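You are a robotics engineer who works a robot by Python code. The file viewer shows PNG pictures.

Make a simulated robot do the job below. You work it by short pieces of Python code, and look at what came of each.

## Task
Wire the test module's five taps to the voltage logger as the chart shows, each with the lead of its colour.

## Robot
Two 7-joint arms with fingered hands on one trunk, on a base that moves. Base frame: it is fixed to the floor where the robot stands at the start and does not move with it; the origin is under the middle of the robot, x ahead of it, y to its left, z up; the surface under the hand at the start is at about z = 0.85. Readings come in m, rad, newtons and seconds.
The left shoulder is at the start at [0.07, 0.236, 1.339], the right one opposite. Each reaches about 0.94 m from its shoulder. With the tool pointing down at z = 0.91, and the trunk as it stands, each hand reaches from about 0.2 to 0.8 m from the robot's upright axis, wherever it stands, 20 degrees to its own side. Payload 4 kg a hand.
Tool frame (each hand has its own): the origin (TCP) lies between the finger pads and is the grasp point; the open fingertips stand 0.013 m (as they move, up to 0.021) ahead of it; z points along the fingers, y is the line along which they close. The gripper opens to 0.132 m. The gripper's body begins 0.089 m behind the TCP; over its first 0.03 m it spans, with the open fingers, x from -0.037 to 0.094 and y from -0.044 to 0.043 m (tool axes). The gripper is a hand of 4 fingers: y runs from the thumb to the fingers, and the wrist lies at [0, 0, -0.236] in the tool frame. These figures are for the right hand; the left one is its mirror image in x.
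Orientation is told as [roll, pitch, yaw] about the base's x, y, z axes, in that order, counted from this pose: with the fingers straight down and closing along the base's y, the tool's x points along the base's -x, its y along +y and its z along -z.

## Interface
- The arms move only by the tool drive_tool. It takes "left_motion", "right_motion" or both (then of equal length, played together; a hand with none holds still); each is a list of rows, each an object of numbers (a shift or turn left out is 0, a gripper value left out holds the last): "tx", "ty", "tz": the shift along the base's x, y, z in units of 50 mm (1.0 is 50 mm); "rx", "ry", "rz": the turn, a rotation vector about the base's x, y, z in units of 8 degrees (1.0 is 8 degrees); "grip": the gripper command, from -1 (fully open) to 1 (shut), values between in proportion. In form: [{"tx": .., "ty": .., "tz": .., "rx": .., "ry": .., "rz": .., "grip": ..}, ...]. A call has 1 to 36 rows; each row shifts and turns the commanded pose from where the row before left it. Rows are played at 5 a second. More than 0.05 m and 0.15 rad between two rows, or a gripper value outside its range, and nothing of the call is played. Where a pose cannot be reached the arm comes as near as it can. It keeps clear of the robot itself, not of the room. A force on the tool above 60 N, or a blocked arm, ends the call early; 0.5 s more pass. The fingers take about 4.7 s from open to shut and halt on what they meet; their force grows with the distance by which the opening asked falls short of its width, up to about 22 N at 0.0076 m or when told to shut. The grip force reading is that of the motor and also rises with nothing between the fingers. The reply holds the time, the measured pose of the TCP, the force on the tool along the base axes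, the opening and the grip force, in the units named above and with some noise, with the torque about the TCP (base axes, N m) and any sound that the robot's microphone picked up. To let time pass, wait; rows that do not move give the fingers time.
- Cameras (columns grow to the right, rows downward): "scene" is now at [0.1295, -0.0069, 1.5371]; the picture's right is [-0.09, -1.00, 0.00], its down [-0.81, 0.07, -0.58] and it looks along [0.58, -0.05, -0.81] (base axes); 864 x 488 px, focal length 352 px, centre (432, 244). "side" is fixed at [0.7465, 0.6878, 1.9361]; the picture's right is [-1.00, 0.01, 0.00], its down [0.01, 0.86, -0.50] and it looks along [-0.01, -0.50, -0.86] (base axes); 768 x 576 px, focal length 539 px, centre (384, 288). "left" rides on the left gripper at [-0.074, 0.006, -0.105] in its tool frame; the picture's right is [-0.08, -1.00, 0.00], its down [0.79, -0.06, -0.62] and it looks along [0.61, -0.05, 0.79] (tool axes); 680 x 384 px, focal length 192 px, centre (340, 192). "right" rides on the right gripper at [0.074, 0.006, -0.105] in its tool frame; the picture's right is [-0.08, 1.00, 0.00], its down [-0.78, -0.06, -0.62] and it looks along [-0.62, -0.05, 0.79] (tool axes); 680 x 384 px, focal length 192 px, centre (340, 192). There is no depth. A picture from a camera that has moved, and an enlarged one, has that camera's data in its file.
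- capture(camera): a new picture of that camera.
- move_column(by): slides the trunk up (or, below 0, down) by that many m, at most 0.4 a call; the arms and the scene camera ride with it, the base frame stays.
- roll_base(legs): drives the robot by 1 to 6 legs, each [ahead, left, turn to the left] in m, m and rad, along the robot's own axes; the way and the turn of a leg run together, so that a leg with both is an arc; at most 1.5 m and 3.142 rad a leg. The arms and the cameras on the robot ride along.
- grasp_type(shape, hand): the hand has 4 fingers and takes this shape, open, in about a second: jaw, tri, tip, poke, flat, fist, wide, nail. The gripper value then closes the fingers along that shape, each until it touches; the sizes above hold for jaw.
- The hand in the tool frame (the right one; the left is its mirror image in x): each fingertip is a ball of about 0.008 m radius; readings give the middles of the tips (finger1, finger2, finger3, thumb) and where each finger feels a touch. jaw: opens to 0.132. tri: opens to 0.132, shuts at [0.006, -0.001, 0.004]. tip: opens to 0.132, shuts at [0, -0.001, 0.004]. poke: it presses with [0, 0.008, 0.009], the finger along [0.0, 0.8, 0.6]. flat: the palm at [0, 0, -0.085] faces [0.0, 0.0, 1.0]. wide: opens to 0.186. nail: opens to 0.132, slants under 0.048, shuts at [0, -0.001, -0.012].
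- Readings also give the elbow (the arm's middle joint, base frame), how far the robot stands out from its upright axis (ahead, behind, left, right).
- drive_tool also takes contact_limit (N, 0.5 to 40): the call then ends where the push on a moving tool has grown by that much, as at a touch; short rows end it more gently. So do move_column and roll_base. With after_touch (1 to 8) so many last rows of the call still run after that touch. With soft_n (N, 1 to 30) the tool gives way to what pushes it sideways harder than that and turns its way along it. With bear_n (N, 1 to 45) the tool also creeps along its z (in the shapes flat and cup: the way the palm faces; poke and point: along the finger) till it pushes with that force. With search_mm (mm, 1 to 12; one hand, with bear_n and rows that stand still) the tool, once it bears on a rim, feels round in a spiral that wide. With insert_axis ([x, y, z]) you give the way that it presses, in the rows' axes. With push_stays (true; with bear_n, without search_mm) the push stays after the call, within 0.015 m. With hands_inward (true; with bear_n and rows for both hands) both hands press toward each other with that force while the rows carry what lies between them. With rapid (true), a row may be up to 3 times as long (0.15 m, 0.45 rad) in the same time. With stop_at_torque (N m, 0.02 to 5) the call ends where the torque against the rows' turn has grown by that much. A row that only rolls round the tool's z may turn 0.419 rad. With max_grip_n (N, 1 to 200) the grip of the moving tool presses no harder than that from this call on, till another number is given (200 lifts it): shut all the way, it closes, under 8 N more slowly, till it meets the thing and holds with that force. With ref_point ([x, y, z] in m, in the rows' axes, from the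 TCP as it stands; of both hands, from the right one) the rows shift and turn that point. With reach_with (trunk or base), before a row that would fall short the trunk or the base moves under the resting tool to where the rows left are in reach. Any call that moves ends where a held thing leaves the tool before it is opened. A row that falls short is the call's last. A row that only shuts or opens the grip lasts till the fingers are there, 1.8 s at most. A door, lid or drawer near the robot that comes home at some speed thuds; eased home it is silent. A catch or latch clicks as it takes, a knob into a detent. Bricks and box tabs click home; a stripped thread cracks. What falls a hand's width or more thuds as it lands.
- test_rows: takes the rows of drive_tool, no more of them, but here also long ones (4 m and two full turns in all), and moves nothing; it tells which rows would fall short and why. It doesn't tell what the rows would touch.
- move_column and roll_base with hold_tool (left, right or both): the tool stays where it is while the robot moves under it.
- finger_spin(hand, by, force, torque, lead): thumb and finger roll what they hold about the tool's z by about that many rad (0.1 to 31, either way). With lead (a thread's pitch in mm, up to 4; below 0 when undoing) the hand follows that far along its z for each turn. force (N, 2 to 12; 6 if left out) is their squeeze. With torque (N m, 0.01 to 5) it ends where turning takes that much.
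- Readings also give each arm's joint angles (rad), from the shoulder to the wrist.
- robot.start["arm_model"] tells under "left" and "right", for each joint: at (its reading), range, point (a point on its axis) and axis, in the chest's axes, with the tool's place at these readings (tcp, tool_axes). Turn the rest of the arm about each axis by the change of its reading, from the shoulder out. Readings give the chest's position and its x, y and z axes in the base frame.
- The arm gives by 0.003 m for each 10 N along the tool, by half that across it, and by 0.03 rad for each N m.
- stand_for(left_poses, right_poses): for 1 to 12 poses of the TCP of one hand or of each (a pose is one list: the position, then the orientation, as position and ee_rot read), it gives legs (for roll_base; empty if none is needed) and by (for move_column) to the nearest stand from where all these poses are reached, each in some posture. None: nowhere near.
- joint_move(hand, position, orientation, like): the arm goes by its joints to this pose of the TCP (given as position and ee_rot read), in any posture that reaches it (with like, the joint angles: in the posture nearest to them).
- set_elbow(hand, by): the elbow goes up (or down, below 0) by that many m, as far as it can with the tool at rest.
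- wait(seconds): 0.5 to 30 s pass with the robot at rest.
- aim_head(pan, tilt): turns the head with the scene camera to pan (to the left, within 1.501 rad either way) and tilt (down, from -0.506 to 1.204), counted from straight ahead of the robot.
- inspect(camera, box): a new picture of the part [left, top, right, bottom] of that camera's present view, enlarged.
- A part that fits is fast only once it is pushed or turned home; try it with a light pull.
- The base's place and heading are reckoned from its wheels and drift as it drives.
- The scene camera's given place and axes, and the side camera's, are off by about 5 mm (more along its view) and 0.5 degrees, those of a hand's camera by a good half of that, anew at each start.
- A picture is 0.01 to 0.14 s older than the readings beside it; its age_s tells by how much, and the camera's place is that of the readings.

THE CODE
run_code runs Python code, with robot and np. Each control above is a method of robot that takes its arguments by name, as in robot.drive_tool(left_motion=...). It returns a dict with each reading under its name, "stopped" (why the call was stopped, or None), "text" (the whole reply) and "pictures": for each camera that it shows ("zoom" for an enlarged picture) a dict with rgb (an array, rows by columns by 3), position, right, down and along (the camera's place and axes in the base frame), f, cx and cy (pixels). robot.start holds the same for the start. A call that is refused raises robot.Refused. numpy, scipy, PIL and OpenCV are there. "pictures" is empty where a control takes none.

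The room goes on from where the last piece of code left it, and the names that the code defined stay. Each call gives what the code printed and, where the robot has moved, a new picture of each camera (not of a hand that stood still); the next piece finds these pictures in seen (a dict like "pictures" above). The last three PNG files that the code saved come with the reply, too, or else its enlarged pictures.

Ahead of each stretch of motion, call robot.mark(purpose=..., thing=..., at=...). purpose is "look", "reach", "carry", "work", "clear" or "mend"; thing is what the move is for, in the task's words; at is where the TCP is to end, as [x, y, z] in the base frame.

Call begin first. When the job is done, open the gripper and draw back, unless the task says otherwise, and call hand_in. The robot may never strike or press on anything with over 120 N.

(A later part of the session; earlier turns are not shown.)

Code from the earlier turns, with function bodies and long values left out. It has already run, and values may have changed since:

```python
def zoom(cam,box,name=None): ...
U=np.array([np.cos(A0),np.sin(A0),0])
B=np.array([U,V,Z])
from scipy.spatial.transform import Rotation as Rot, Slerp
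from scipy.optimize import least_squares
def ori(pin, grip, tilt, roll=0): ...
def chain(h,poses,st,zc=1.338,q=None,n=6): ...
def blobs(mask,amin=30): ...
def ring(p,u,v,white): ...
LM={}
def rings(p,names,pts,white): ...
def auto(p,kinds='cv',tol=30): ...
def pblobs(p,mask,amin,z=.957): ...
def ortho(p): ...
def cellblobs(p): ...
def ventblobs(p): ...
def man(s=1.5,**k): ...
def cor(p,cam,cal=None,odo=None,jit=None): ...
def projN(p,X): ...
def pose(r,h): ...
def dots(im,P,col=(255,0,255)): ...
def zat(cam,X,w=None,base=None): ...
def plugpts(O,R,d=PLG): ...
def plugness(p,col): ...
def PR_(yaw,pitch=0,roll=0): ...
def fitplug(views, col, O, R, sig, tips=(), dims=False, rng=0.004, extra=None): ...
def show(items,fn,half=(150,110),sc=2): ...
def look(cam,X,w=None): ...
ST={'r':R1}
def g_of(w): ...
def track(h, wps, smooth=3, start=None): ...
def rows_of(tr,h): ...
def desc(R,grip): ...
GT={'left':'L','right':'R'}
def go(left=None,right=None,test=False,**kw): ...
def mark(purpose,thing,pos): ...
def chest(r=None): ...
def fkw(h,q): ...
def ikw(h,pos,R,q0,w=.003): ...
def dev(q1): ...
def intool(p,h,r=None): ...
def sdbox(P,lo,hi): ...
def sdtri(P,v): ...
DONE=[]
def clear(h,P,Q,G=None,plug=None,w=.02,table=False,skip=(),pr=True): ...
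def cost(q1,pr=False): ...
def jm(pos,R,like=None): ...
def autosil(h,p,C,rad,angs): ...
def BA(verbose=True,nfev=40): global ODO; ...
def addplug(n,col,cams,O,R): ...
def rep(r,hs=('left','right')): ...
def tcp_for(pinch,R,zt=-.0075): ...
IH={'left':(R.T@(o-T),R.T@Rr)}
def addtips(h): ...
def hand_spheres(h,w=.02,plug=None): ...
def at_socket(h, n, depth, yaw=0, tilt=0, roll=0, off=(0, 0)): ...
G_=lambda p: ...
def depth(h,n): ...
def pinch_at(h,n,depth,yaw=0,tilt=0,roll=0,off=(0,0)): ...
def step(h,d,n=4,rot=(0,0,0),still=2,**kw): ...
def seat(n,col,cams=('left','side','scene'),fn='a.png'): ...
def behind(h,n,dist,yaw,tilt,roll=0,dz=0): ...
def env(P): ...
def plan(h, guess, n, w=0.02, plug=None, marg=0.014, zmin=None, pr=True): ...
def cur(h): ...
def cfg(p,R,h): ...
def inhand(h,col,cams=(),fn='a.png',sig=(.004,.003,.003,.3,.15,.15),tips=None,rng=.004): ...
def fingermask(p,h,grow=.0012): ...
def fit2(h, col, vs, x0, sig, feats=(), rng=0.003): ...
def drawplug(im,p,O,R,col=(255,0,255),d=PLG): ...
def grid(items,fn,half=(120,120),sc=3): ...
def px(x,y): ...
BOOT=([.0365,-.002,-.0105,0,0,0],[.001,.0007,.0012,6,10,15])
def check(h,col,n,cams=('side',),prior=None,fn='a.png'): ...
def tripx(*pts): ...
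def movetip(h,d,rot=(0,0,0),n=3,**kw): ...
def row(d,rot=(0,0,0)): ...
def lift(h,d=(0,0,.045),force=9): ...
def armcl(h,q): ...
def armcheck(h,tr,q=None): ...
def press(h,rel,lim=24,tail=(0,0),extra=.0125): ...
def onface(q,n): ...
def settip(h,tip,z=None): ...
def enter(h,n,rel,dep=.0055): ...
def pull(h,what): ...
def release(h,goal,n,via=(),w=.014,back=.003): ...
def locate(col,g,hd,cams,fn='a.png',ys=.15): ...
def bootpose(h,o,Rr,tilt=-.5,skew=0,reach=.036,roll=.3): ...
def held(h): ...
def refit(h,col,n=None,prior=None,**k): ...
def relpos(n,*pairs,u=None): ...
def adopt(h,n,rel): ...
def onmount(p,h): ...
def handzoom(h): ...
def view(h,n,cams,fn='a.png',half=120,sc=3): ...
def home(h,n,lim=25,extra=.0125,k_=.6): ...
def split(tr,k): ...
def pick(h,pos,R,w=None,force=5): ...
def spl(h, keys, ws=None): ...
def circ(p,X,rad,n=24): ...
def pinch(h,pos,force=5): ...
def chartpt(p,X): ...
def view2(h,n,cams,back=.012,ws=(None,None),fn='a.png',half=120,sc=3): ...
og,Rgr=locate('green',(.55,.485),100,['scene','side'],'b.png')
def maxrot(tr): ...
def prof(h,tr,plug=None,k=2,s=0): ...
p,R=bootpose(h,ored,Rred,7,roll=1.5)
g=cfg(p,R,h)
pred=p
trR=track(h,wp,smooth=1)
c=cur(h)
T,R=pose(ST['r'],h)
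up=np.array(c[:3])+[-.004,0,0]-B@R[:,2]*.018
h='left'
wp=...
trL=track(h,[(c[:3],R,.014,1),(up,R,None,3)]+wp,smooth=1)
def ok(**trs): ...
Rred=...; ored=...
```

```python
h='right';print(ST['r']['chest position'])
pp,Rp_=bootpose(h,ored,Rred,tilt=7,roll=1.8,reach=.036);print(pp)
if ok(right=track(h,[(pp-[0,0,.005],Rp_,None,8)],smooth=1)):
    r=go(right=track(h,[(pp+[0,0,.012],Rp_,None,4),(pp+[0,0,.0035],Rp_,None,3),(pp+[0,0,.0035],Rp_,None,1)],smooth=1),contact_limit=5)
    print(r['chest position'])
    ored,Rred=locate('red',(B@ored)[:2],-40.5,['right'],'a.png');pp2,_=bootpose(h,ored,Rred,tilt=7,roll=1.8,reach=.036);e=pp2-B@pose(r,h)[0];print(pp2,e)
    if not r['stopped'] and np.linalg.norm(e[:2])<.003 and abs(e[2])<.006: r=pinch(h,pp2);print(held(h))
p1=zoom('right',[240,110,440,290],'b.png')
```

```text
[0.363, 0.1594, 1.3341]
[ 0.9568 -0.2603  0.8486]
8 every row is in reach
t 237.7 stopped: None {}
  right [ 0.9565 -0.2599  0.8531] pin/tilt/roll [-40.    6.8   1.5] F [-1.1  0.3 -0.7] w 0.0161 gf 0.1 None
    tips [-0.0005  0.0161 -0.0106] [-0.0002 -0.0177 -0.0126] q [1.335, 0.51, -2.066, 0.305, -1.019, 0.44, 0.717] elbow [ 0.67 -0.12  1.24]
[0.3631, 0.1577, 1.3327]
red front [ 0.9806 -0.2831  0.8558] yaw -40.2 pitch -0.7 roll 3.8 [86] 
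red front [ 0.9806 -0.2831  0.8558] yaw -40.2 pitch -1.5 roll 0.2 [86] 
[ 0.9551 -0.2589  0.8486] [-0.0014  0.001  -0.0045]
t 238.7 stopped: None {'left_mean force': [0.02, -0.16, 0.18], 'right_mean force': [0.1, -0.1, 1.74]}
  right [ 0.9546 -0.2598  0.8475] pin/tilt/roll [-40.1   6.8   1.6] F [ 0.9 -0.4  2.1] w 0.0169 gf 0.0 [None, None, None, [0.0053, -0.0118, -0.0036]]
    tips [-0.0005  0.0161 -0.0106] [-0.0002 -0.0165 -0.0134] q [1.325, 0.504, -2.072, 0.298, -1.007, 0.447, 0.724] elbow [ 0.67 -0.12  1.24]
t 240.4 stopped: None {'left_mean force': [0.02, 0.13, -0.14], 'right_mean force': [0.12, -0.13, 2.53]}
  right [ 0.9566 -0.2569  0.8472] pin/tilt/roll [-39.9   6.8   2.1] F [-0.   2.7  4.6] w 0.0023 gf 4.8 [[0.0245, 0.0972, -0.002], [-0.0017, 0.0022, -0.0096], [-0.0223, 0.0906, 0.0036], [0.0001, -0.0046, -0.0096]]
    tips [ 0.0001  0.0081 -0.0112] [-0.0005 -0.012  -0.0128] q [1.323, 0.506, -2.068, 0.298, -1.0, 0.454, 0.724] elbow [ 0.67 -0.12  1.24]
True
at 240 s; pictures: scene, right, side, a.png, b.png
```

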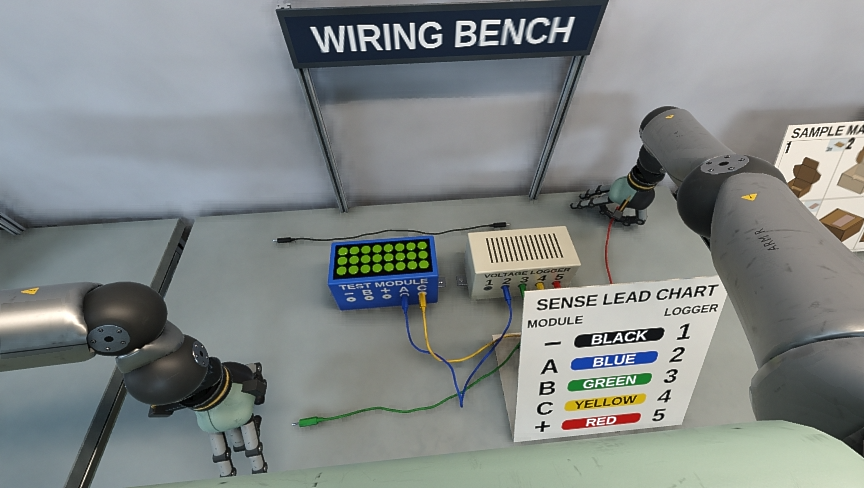

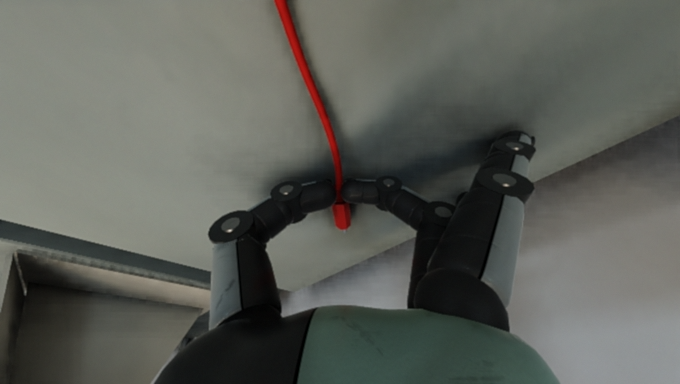

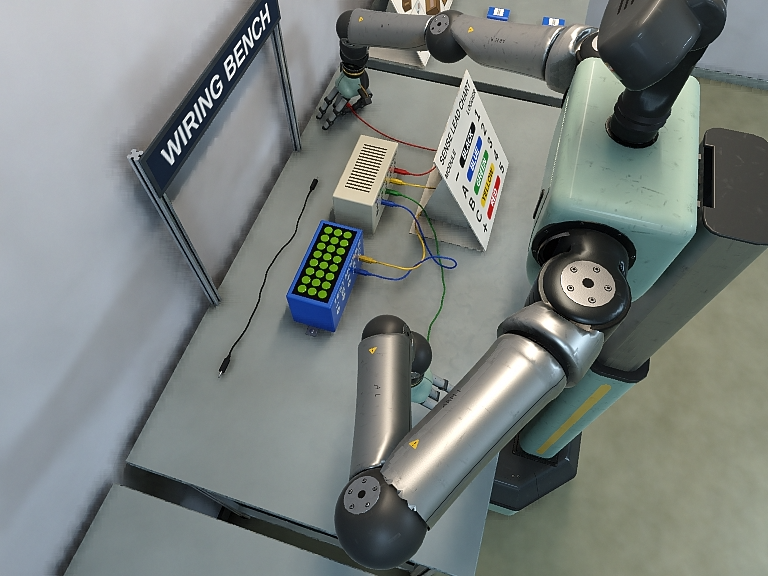

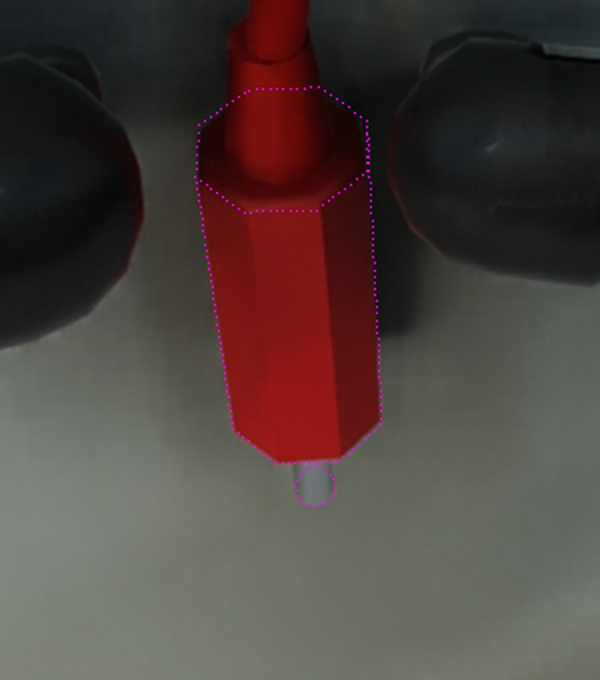

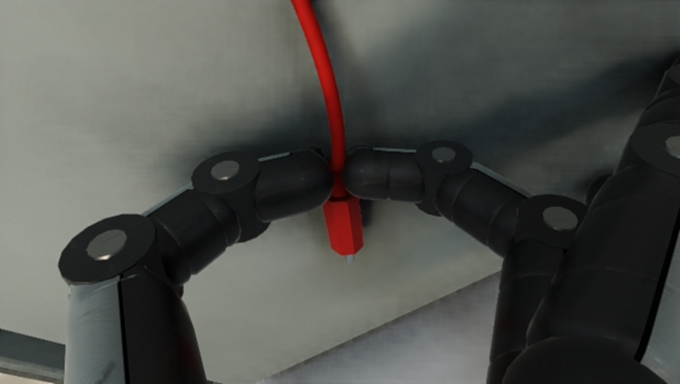

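```python
mark('carry','red plug to module tap +',[.70,.315,.89])
r=lift(h,(-.02,.014,.05))
IH[h]=(np.array([-.0365,-.002,-.006]),np.diag([-1,1,-1.]))
check(h,'red',None,cams=('scene',),prior=([.0365,-.002,-.0105,0,-7,0],BOOT[1]))
print(held(h))
```

```text
t 241.9 stopped: None {}
  right [ 0.9327 -0.2441  0.8972] pin/tilt/roll [-40.3   7.1   1.9] F [ 0.2 -0.3 -0.3] w 0.0015 gf 8.9 [None, [-0.001, 0.0013, -0.0103], None, [0.0001, -0.0044, -0.0106]]
    tips [-0.0003  0.0068 -0.0111] [-0.0005 -0.012  -0.0128] q [1.466, 0.796, -1.876, 0.86, -1.117, 0.117, 0.834] elbow [ 0.63 -0.2   1.3 ]
reach 0.0372 y -0.0028 z -0.0099 yaw 1.2 pitch -10.4 roll 2.8 [49, 7] tip [ 0.9694 -0.2779  0.904 ]
True
at 242 s; pictures: scene, right, side, a.png
```

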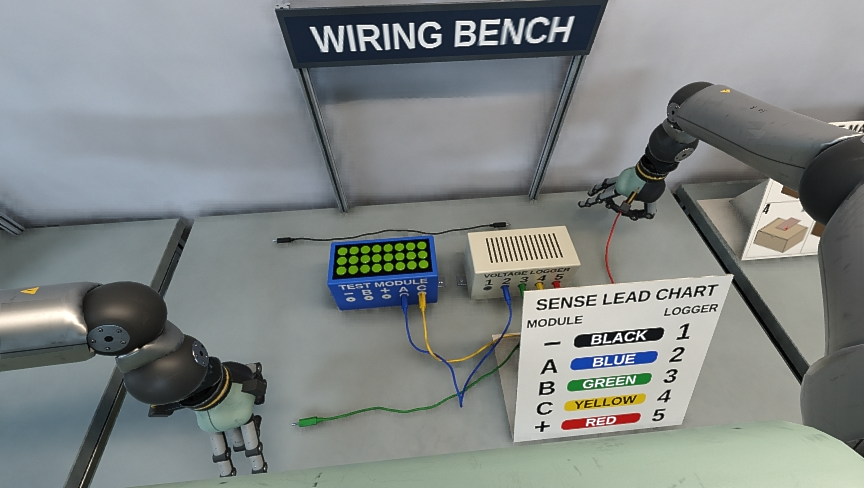

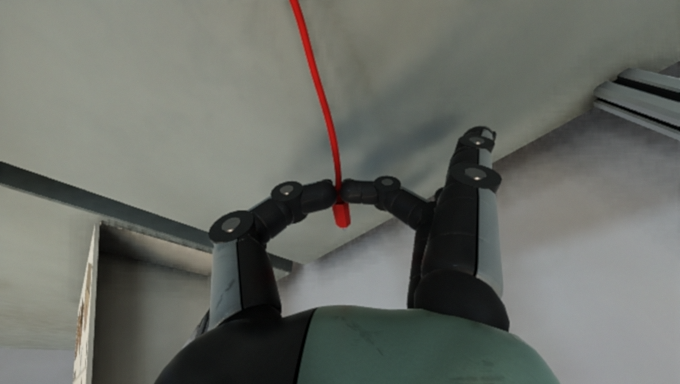

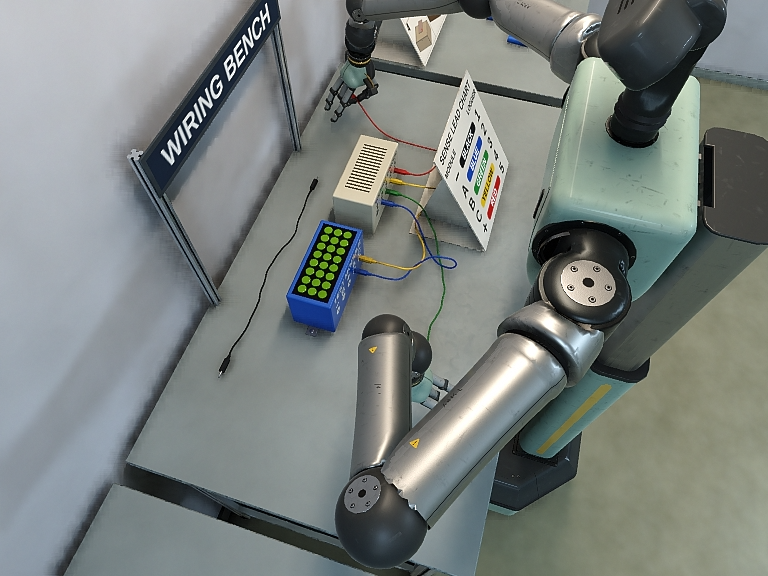

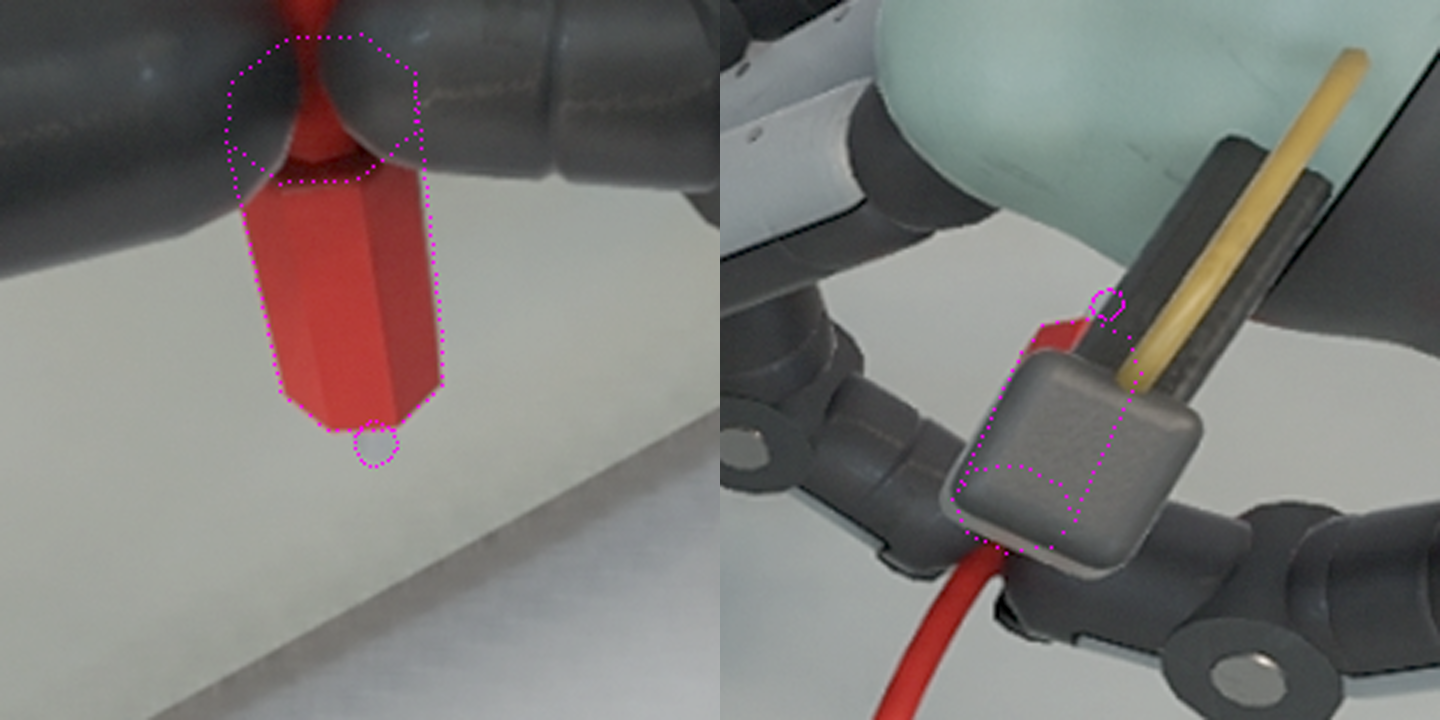

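```python
c=cur(h);pP,RP=at_socket(h,'+',-.007,-1,11.5,-17);gP=cfg(pP,RP,h);print(gP)
keys=[[0,*c],[4,.885,-.205,.97,-30,7,1],[9,.805,-.09,1.085,-8,8,0],[14,.765,.05,1.115,12,8,-3],[20,.715,.20,1.05,14,9,-8]]
tr=track(h,spl(h,keys),smooth=1);b_=clear(h,*tr,plug=IH[h]);q_=armcheck(h,tr);print(maxrot(tr))
if min(v[0] for v in b_.values())>.015 and ok(right=tr):
    r=go(right=tr,max_grip_n=13);print(held(h))
    p2=zoom('side',[330,120,490,300],'b.png')
```

```text
[np.float64(0.7002536692457219), np.float64(0.3159211908942956), np.float64(0.8891657203031808), np.float64(-1.0), np.float64(11.5), np.float64(-17.0)]
right clear {}
arm clearance 0.115 ik err 0.000 [ 1.88  0.28 -1.81  2.15 -1.43  0.02  1.59] elbow [ 0.6893 -0.0404  1.431 ]
0.08940064245201852
20 every row is in reach
t 247.2 stopped: None {}
  right [0.7142 0.1997 1.0497] pin/tilt/roll [14.   9.1 -8. ] F [ 0.3  0.1 -0.4] w 0.0003 gf 13.1 [None, [-0.0004, 0.001, -0.0097], None, [0.0004, -0.0039, -0.0096]]
    tips [-0.0003  0.0068 -0.0111] [-0.0004 -0.0113 -0.0132] q [2.072, 0.229, -2.004, 2.19, -1.196, 0.077, 1.639] elbow [ 0.67 -0.02  1.49]
True
at 247 s; pictures: scene, right, side, b.png
```

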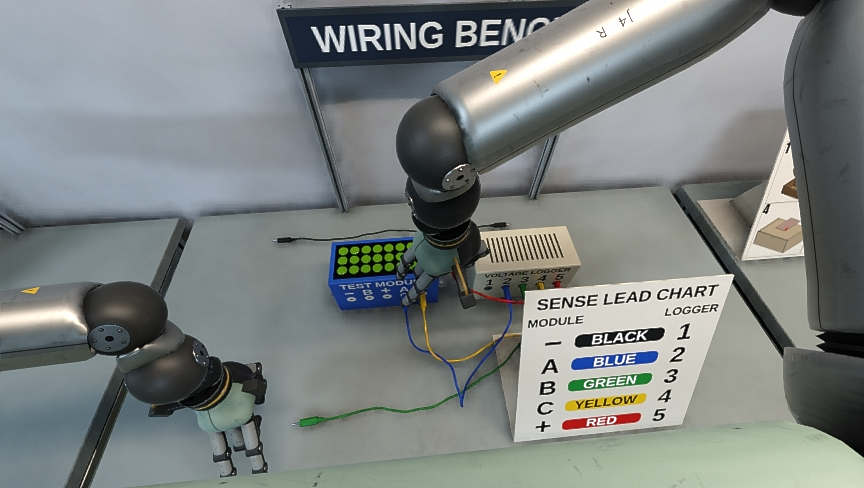

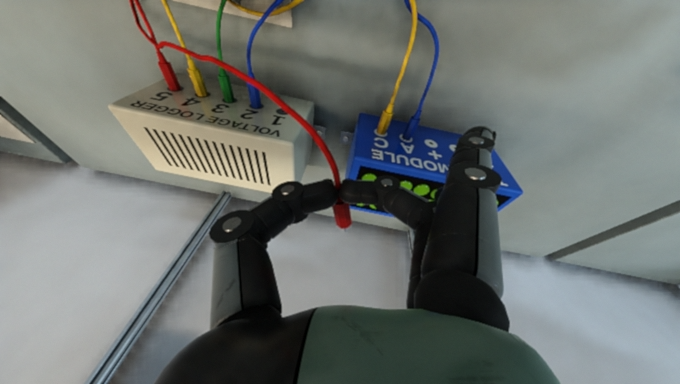

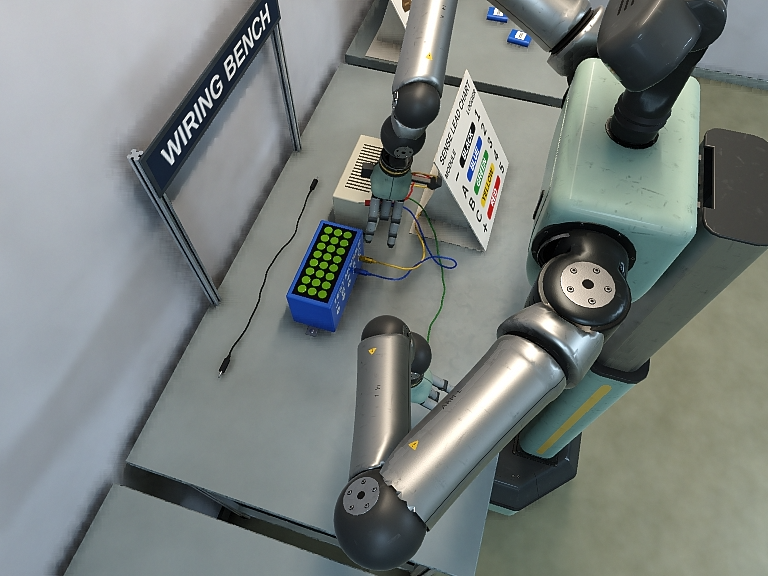

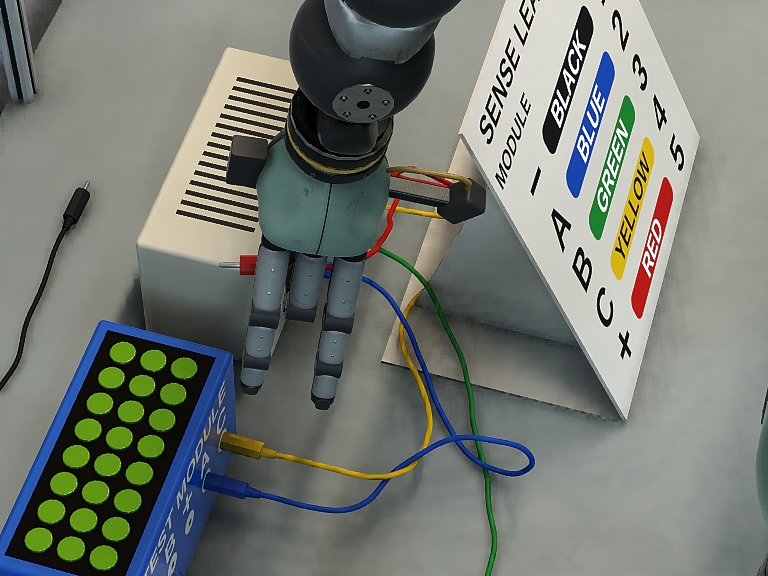

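```python
c=cur(h)
keys=[[0,*c],[4,.690,.262,.992,11,10,-11],[8,.678,.300,.935,6,11,-15]]
tr=track(h,spl(h,keys),smooth=1);b_=clear(h,*tr,plug=IH[h]);q_=armcheck(h,tr)
def between(tr,h,plug=None):
    o='left' if h=='right' else 'right';To,Ro=pose(ST['r'],o);So,No=hand_spheres(o,.02);Wo=To+So[:,:3]@Ro.T;S,N=hand_spheres(h,.02,plug);m=9
    for p,R in zip(tr[0],tr[1]):
        D=np.linalg.norm((p+S[:,:3]@R.T)[:,None]-Wo[None],axis=2)-S[:,3:4]-So[:,3];m=min(m,D.min())
    print('hands apart',round(m,3));return m
between(tr,h,IH[h])
if min(v[0] for v in b_.values())>.008 and ok(right=tr):
    r=go(right=tr,max_grip_n=13);print(held(h))
    check(h,'red','+',cams=(),fn='a.png')
    p2=zoom('side',[330,120,490,300],'b.png')
```

```text
right clear {'module': (0.0257, 'pin', 6)}
arm clearance 0.158 ik err 0.000 [ 1.81 -0.29 -2.1   1.83 -1.25  0.    1.94] elbow [0.6816 0.1546 1.3963]
hands apart 0.112
8 every row is in reach
t 249.4 stopped: None {}
  right [0.6791 0.3001 0.9351] pin/tilt/roll [  6.3  10.9 -15.2] F [-0.2 -0.3  0.2] w 0.0003 gf 13.1 [None, [-0.0012, 0.0007, -0.0103], None, [0.0006, -0.0032, -0.0106]]
    tips [-0.0003  0.0068 -0.0111] [-0.0004 -0.0113 -0.0132] q [1.812, -0.29, -2.096, 1.836, -1.26, -0.002, 1.944] elbow [0.68 0.16 1.39]
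True
reach 0.0373 y -0.0032 z -0.0099 yaw 3.0 pitch -9.2 roll -3.3 [50] tip [0.7279 0.3079 0.9462]
  tip in socket (mm) [-28.6  -8.6  46.3] pinch [-79.2 -17.1  45.5] torque [-0.02  0.02  0.  ]
at 249 s; pictures: scene, right, side, a.png, b.png
```

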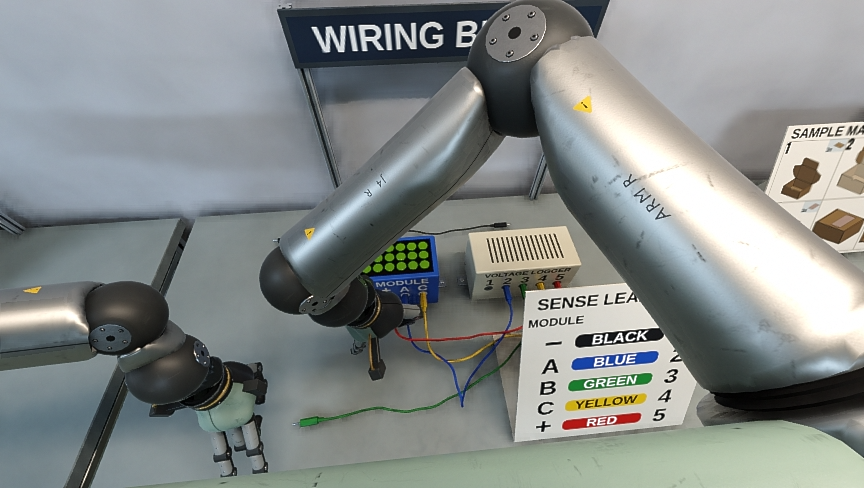

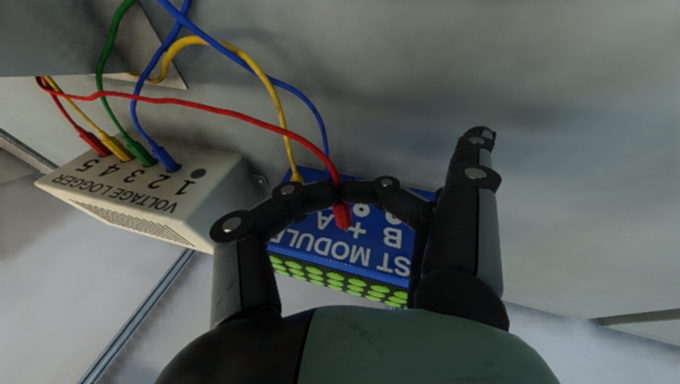

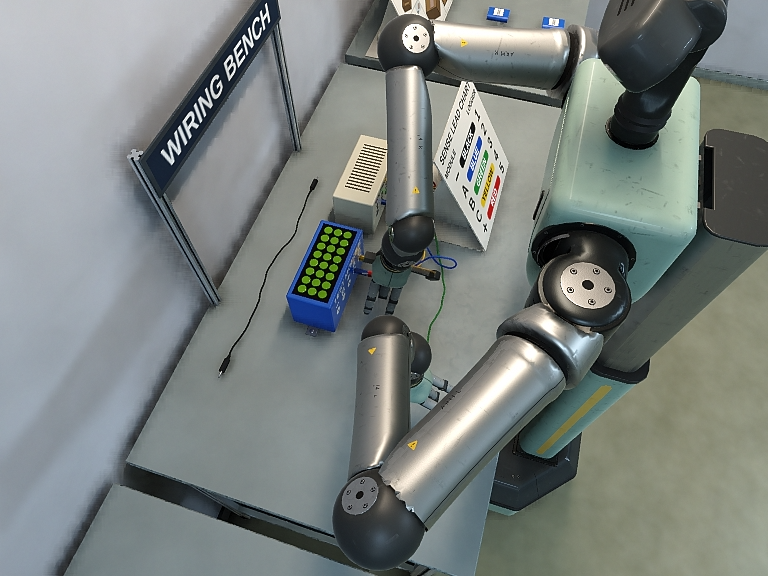

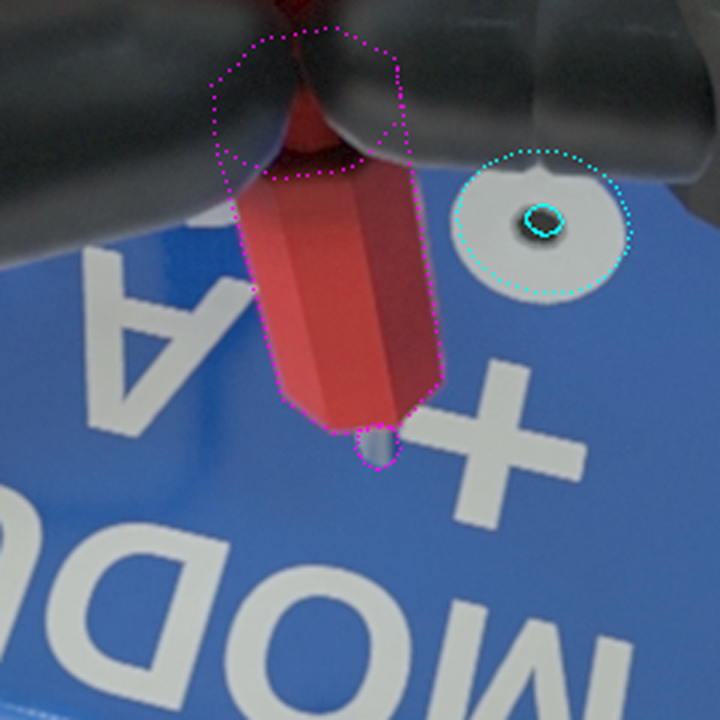

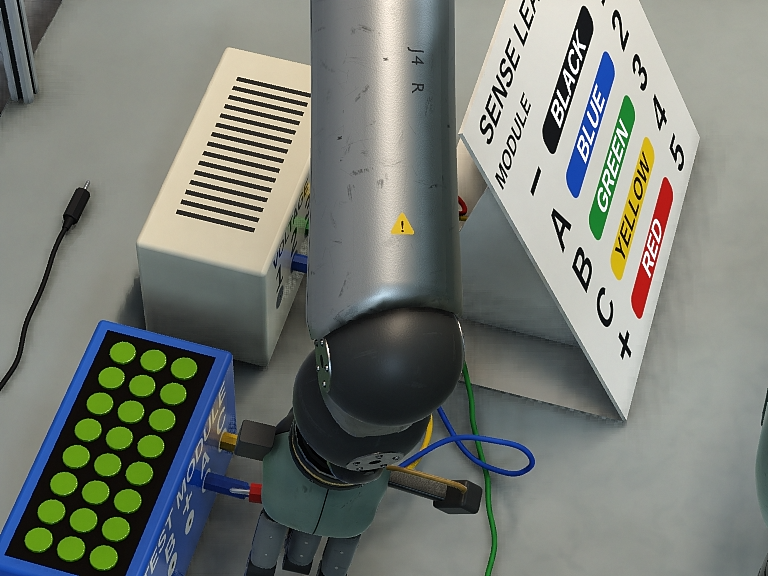

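```python
def level(h,roll,pitch=1.):
    f=lambda x:(B@ori(x[0],GT[h],x[1],roll)@IH[h][1][:,0])[1:]-[0,np.radians(pitch)]
    return least_squares(f,[0,5.]).x
hd,tl=level(h,-17);print(hd,tl)
c=cur(h);pP,RP=at_socket(h,'+',-.005,hd,tl,-17);gP=cfg(pP,RP,h)
keys=[[0,*c],[3,.683,gP[1]-.002,.903,hd+2,tl,-16.5],[5,.691,gP[1],gP[2]+.002,*gP[3:]],[8,*gP],[9,*gP]]
tr=track(h,spl(h,keys),smooth=1);b_=clear(h,*tr,plug=IH[h],table=True);q_=armcheck(h,tr);m=between(tr,h,IH[h])
if min(v[0] for v in b_.values())>.001 and m>.03 and ok(right=tr):
    r=go(right=tr,max_grip_n=13)
    view2(h,'+',('right','side'),back=.004,half=60,sc=6)
```

```text
-3.3535138093215906 11.139049836442647
right clear {'module': (0.005, 'pin', 9), 'plugA': (0.0057, 'thumb', 9), 'table': (0.0012, 'idle', 8)}
arm clearance 0.129 ik err 0.000 [ 1.69 -0.38 -2.2   1.54 -1.25  0.06  1.94] elbow [0.6726 0.1848 1.3523]
hands apart 0.088
9 every row is in reach
t 251.4 stopped: None {}
  right [0.7029 0.3166 0.8874] pin/tilt/roll [ -3.7  10.8 -16.8] F [-0.4 -0.1  0. ] w 0.0003 gf 13.3 [None, [-0.0014, 0.0007, -0.0105], None, [-0.0001, -0.0044, -0.0101]]
    tips [-0.0003  0.0068 -0.0111] [-0.0004 -0.0113 -0.0132] q [1.682, -0.379, -2.185, 1.553, -1.262, 0.052, 1.946] elbow [0.67 0.18 1.35]
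  tip in socket (mm) [-4.1 -0.4 -1.6] pinch [-55.5   0.   -2.2] torque [0.01 0.03 0.  ]
at 251 s; pictures: scene, right, side, a.png
```

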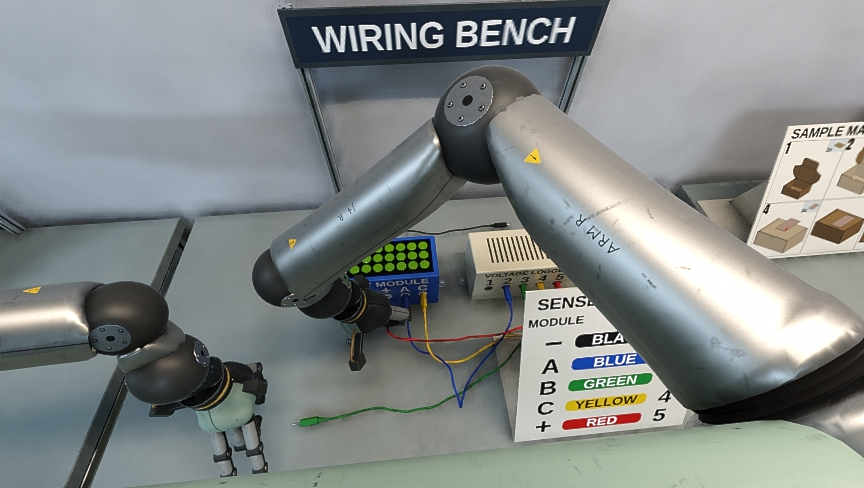

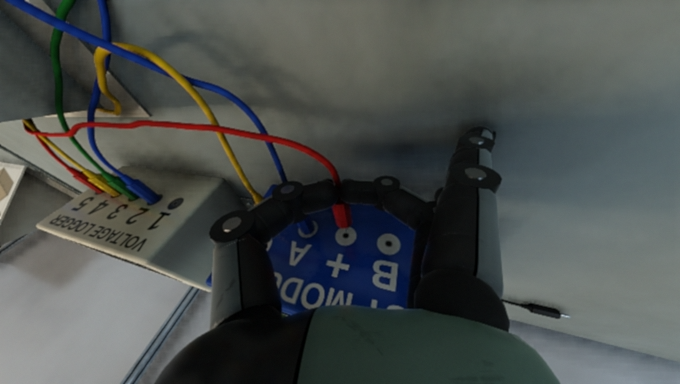

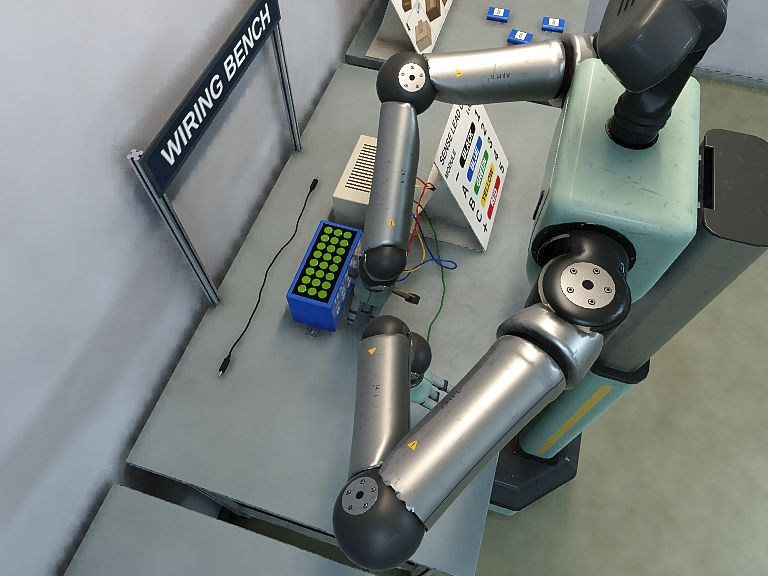

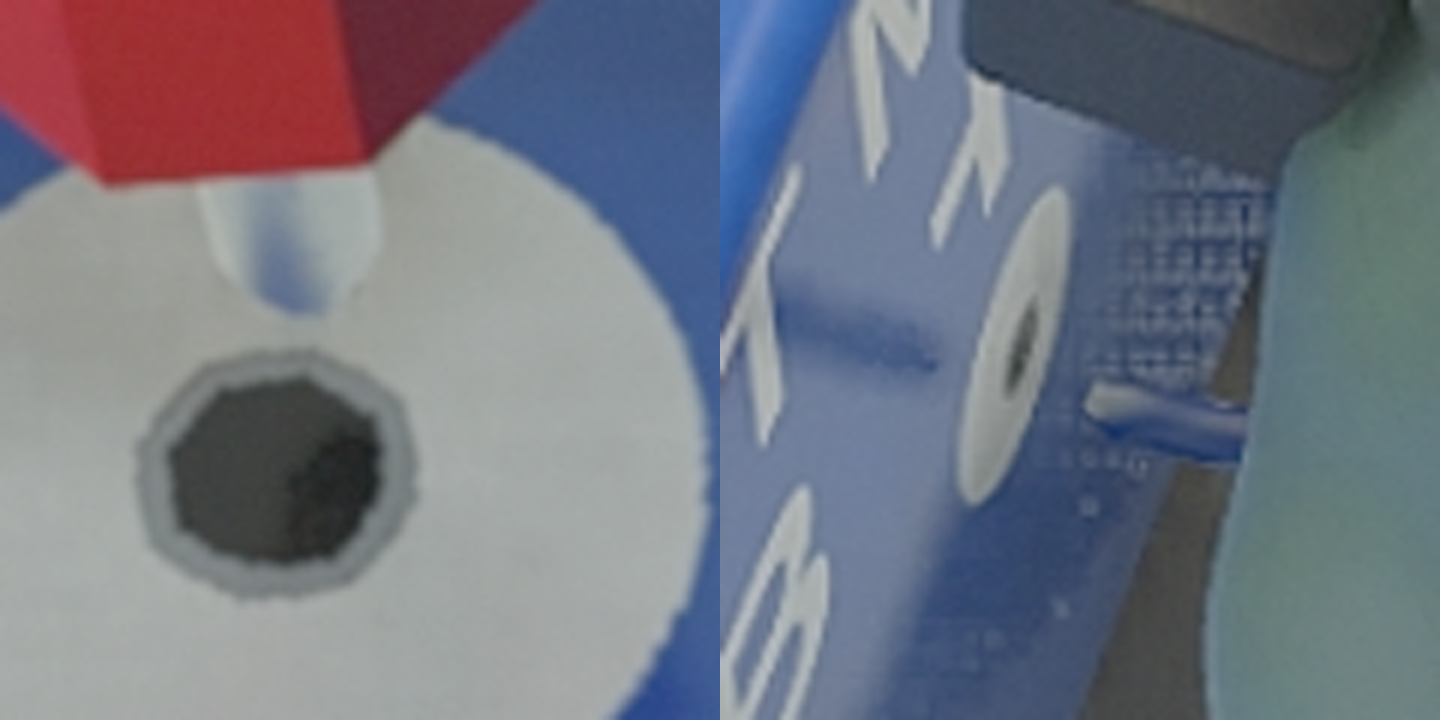

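```python
rel=relpos('+',((299,291),(276,470)),((1086,402),(1021,349)));adopt(h,'+',rel)
if np.hypot(*rel[1:])<.003:
    mark('work','red plug into module tap +',B@pose(ST['r'],h)[0]+[.019,0,0])
    d=enter(h,'+',rel)
    if d[0]>.0025:
        r=home(h,'+',k_=.5)
view2(h,'+',('right','side'),back=.004,half=90,sc=4)
```

```text
tip from socket (mm) [-4.   0.6 -2.2] [0.0002, 0.0002]
plug heading/pitch [ 0.6988 -0.0038] [-0.0369 -0.0004 -0.0038]
t 253.2 stopped: None {}
  right [0.7094 0.3173 0.8908] pin/tilt/roll [ -3.7  10.8 -16.8] F [-1.7 -0.3 -0.3] w 0.0003 gf 12.9 [None, [-0.0012, 0.0011, -0.0101], None, [0.0003, -0.0055, -0.0098]]
    tips [-0.0003  0.0068 -0.0111] [-0.0004 -0.0113 -0.0132] q [1.7, -0.38, -2.197, 1.539, -1.243, 0.077, 1.93] elbow [0.67 0.18 1.36]
  tip in socket (mm) [2.6 1.3 1.2] pinch [-48.9   0.7   1.2] torque [ 0.01 -0.03 -0.01]
t 256.4 stopped: None {'left_mean force': [0.03, 0.0, -0.18], 'right_mean force': [-25.3, 4.32, 1.97], 'heard': 'snap'}
  right [0.7216 0.317  0.8902] pin/tilt/roll [ -3.1  10.6 -17. ] F [-26.   -3.8   1.2] w 0.0012 gf 12.8 [None, [-0.0008, 0.0006, -0.01], [-0.0304, 0.0777, 0.0049], [-0.0034, -0.0049, -0.0067]]
    tips [-0.0003  0.0059 -0.0116] [-0.0004 -0.0113 -0.0132] q [1.693, -0.38, -2.213, 1.485, -1.232, 0.094, 1.871] elbow [0.67 0.18 1.35]
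  tip in socket (mm) [14.8  1.5  0.4] pinch [-36.7   0.4   0.6] torque [ 0.04 -0.16  0.03]
  tip in socket (mm) [14.8  1.5  0.4] pinch [-36.7   0.4   0.6] torque [ 0.04 -0.16  0.03]
at 256 s; pictures: scene, right, side, a.png
```

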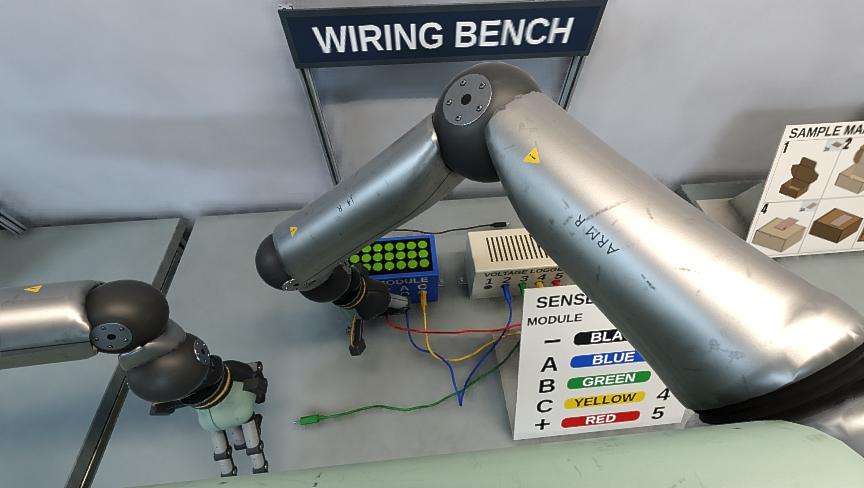

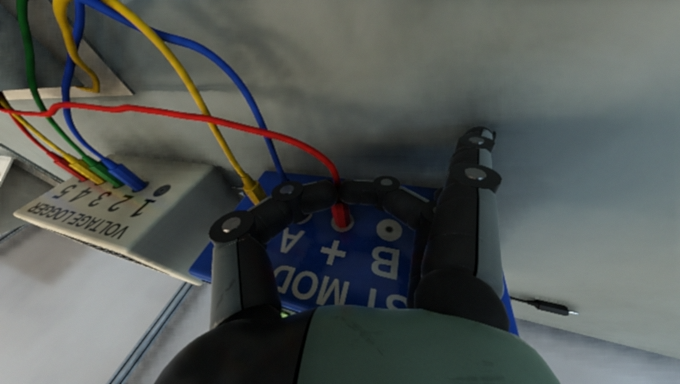

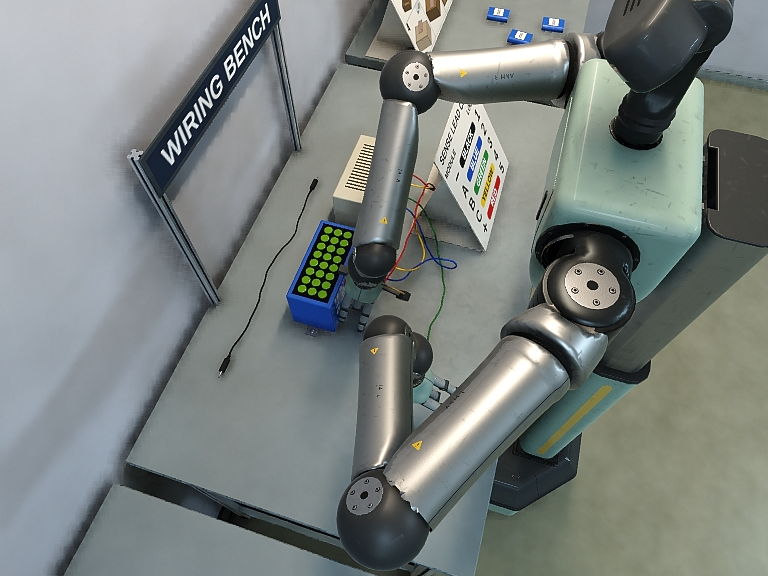

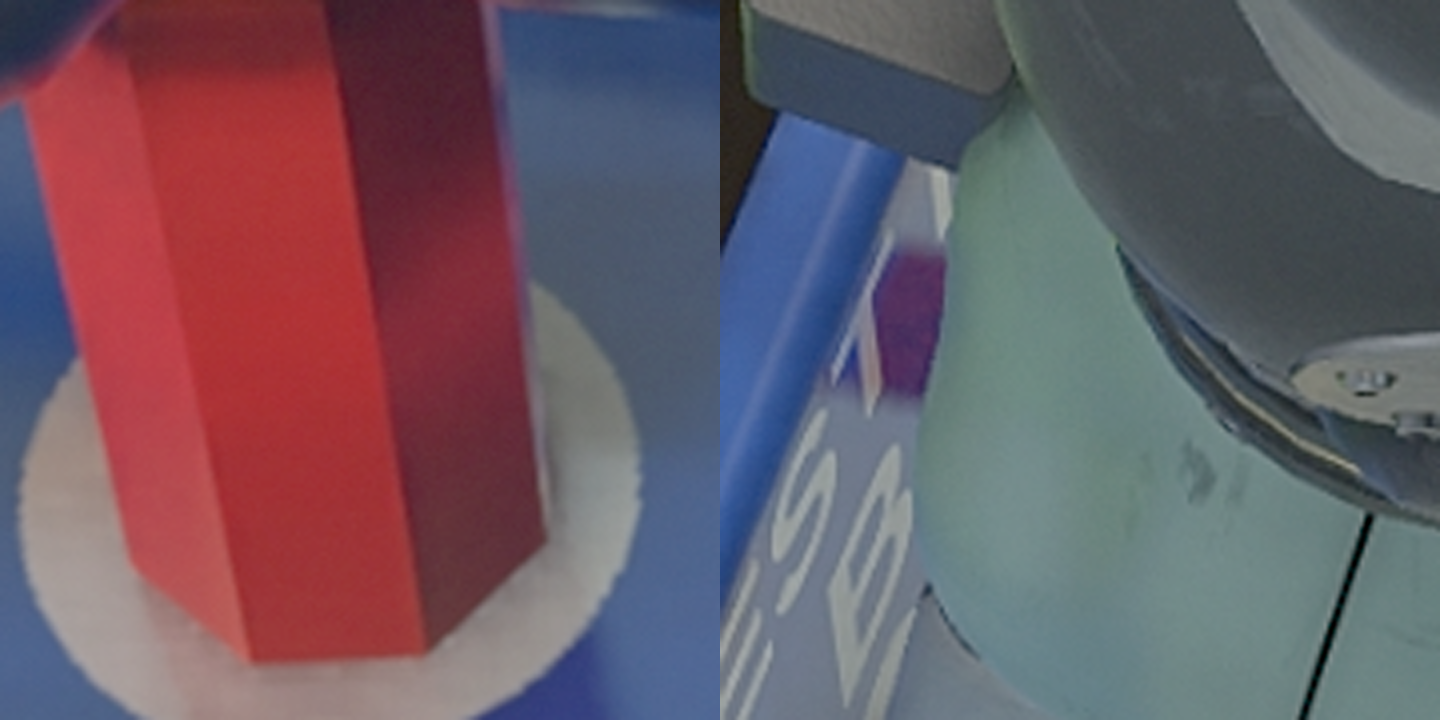

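```python
f=pull('right','red plug in module tap +')
if f>1.5: DONE.append('+')
og,Rgr=locate('green',(B@og)[:2],94,['scene'],'a.png');print(B@og)
h='right';c=cur(h);T,R=pose(ST['r'],h);up=np.array(c[:3])+[-.003,0,0]-B@R[:,2]*.018
wp=spl(h,[[0,*up,*c[3:]],[4,.706,.312,.96,-3,8,-12],[9,.722,.25,1.0,-3,3,-4],[15,.768,.175,1.0,-3,0,0]],([0,1],[.014,.016]))
trR=track(h,[(c[:3],R,.014,1),(up,R,None,3)]+wp,smooth=1);bR=clear(h,*trR,table=True);armcheck(h,trR);prof(h,trR);between(trR,h)
def campx(h,p,R,X):
    s=1 if h=='right' else -1;d=R.T@(X-B.T@np.array(p))-[s*.074,.006,-.105]
    M=np.array([[-.08,1,0],[-.78,-.06,-.62],[-.62,-.05,.79]]) if s==1 else np.array([[-.08,-1,0],[.79,-.06,-.62],[.61,-.05,.79]])
    e=M@d;return np.round([340+192*e[0]/e[2],192+192*e[1]/e[2]])
print(campx(h,*wp[-1][:2],LM['B']),campx(h,*wp[-1][:2],LM['B']-U*.015))
h='left';c=cur(h);pp,Rp_=bootpose(h,og,Rgr,tilt=7,roll=1.8);g=cfg(pp+[0,0,.028],Rp_,h)
trL=track(h,spl(h,[[0,*c],[9,*c],[14,*((np.array(c)+g)/2+[0,0,.004,0,0,0])],[19,*g],[20,*g]]),smooth=1);clear(h,*trL,table=True);armcheck(h,trL);ok(left=trL,right=trR)
```

```text
t 257.8 stopped: None {'left_mean force': [0.31, 0.23, 0.6], 'right_mean force': [4.63, -1.99, 0.42]}
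  right [0.7196 0.3154 0.89  ] pin/tilt/roll [ -3.7  11.2 -17.1] F [ 7.8 -1.6  0.3] w 0.0003 gf 13.2 [None, [-0.0003, 0.0004, -0.0093], None, [0.0, -0.0039, -0.0096]]
    tips [ 0.     0.006 -0.011] [-0.0004 -0.0113 -0.0132] q [1.696, -0.379, -2.199, 1.517, -1.248, 0.072, 1.909] elbow [0.68 0.18 1.36]
pull [ 5.0191 -0.4531  0.42  ]
green front [0.5444 0.4765 0.856 ] yaw 94.3 pitch -0.0 roll -2.9 [100] 
green front [0.5444 0.4765 0.856 ] yaw 94.3 pitch -0.0 roll -0.0 [100] 
[0.5444 0.4765 0.856 ]
right clear {'module': (0.0017, 'idle', 0), 'plugA': (0.0054, 'thumb', 1), 'plugC': (0.0287, 'thumb', 1), 'plug+': (0.0027, 'thumb', 0), 'table': (0.0082, 'idle', 1)}
arm clearance 0.121 ik err 0.000 [ 1.91  0.37 -2.08  1.91 -1.11  0.18  1.55] elbow [ 0.6828 -0.0702  1.4307]
   0 {'module': (0.0017, 'idle'), 'plugA': (0.0055, 'thumb'), 'plug+': (0.0027, 'thumb'), 'table': (0.0082, 'idle')}
   2 {'module': (0.0038, 'idle'), 'plugA': (0.011, 'thumb'), 'plug+': (0.0057, 'thumb'), 'table': (0.0138, 'idle')}
   4 {'module': (0.0079, 'idle'), 'plug+': (0.0134, 'finger')}
   6 {'module': (0.014, 'idle')}
   8 {'module': (0.0156, 'idle')}
   10 {'module': (0.0153, 'idle')}
hands apart 0.097
[520.  93.] [527.  75.]
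left clear {'table': (0.0293, 'thumb', 19)}
arm clearance 0.204 ik err 0.000 [ 1.46  0.49 -2.12  2.4  -1.33 -0.43  0.39] elbow [0.6768 0.6422 1.281 ]
20 every row is in reach
at 258 s; pictures: scene, side, a.png
```

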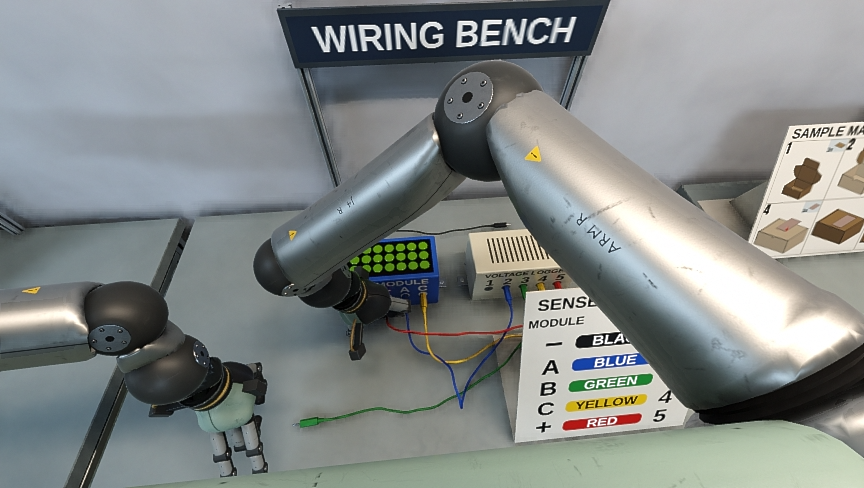

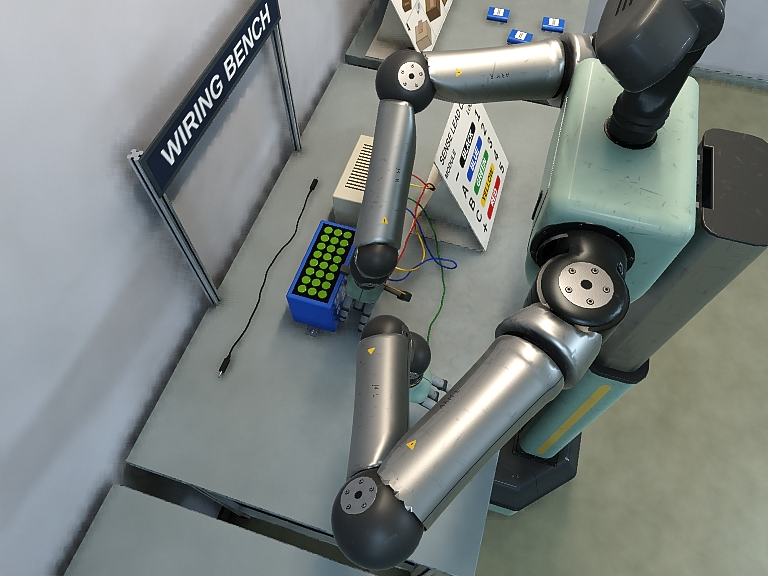

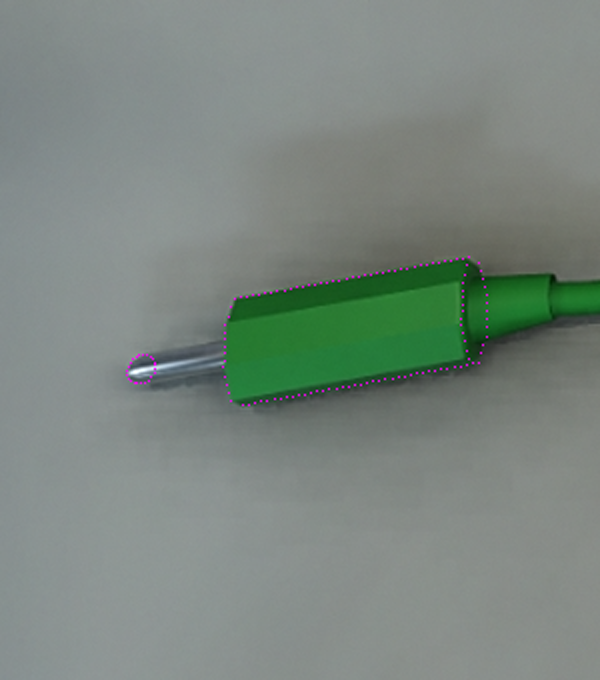

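```python
mark('reach',"green lead's free plug",pp)
r=go(left=trL,right=trR)
og,Rgr=locate('green',(B@og)[:2],94,['left'],'a.png');print(B@og)
it=seat('+','red',('scene','side','right'),'b.png')
```

```text
t 264.3 stopped: None {}
  left [0.5445 0.4405 0.8768] pin/tilt/roll [94.2  6.9  1.8] F [-0.1 -0.1  0.3] w 0.015 gf 0.0 None
    tips [ 0.0004  0.0166 -0.0108] [ 0.0001 -0.0176 -0.0119] q [1.51, 0.461, -2.189, 2.407, -1.262, -0.435, 0.403] elbow [0.68 0.63 1.3 ]
  right [0.7661 0.1744 0.9999] pin/tilt/roll [-2.9 -0.4 -0.1] F [-0.5 -0.8 -0.4] w 0.0153 gf 0.0 None
    tips [ 0.0001  0.0161 -0.0109] [-0.0004 -0.0188 -0.0125] q [1.906, 0.372, -2.068, 1.916, -1.122, 0.175, 1.557] elbow [ 0.68 -0.07  1.43]
green front [0.5452 0.4775 0.856 ] yaw 94.3 pitch -0.0 roll -1.6 [89] 
green front [0.5452 0.4775 0.856 ] yaw 94.3 pitch -0.0 roll -0.0 [89] 
[0.5452 0.4775 0.856 ]
at 264 s; pictures: scene, right, left, side, a.png, b.png
```

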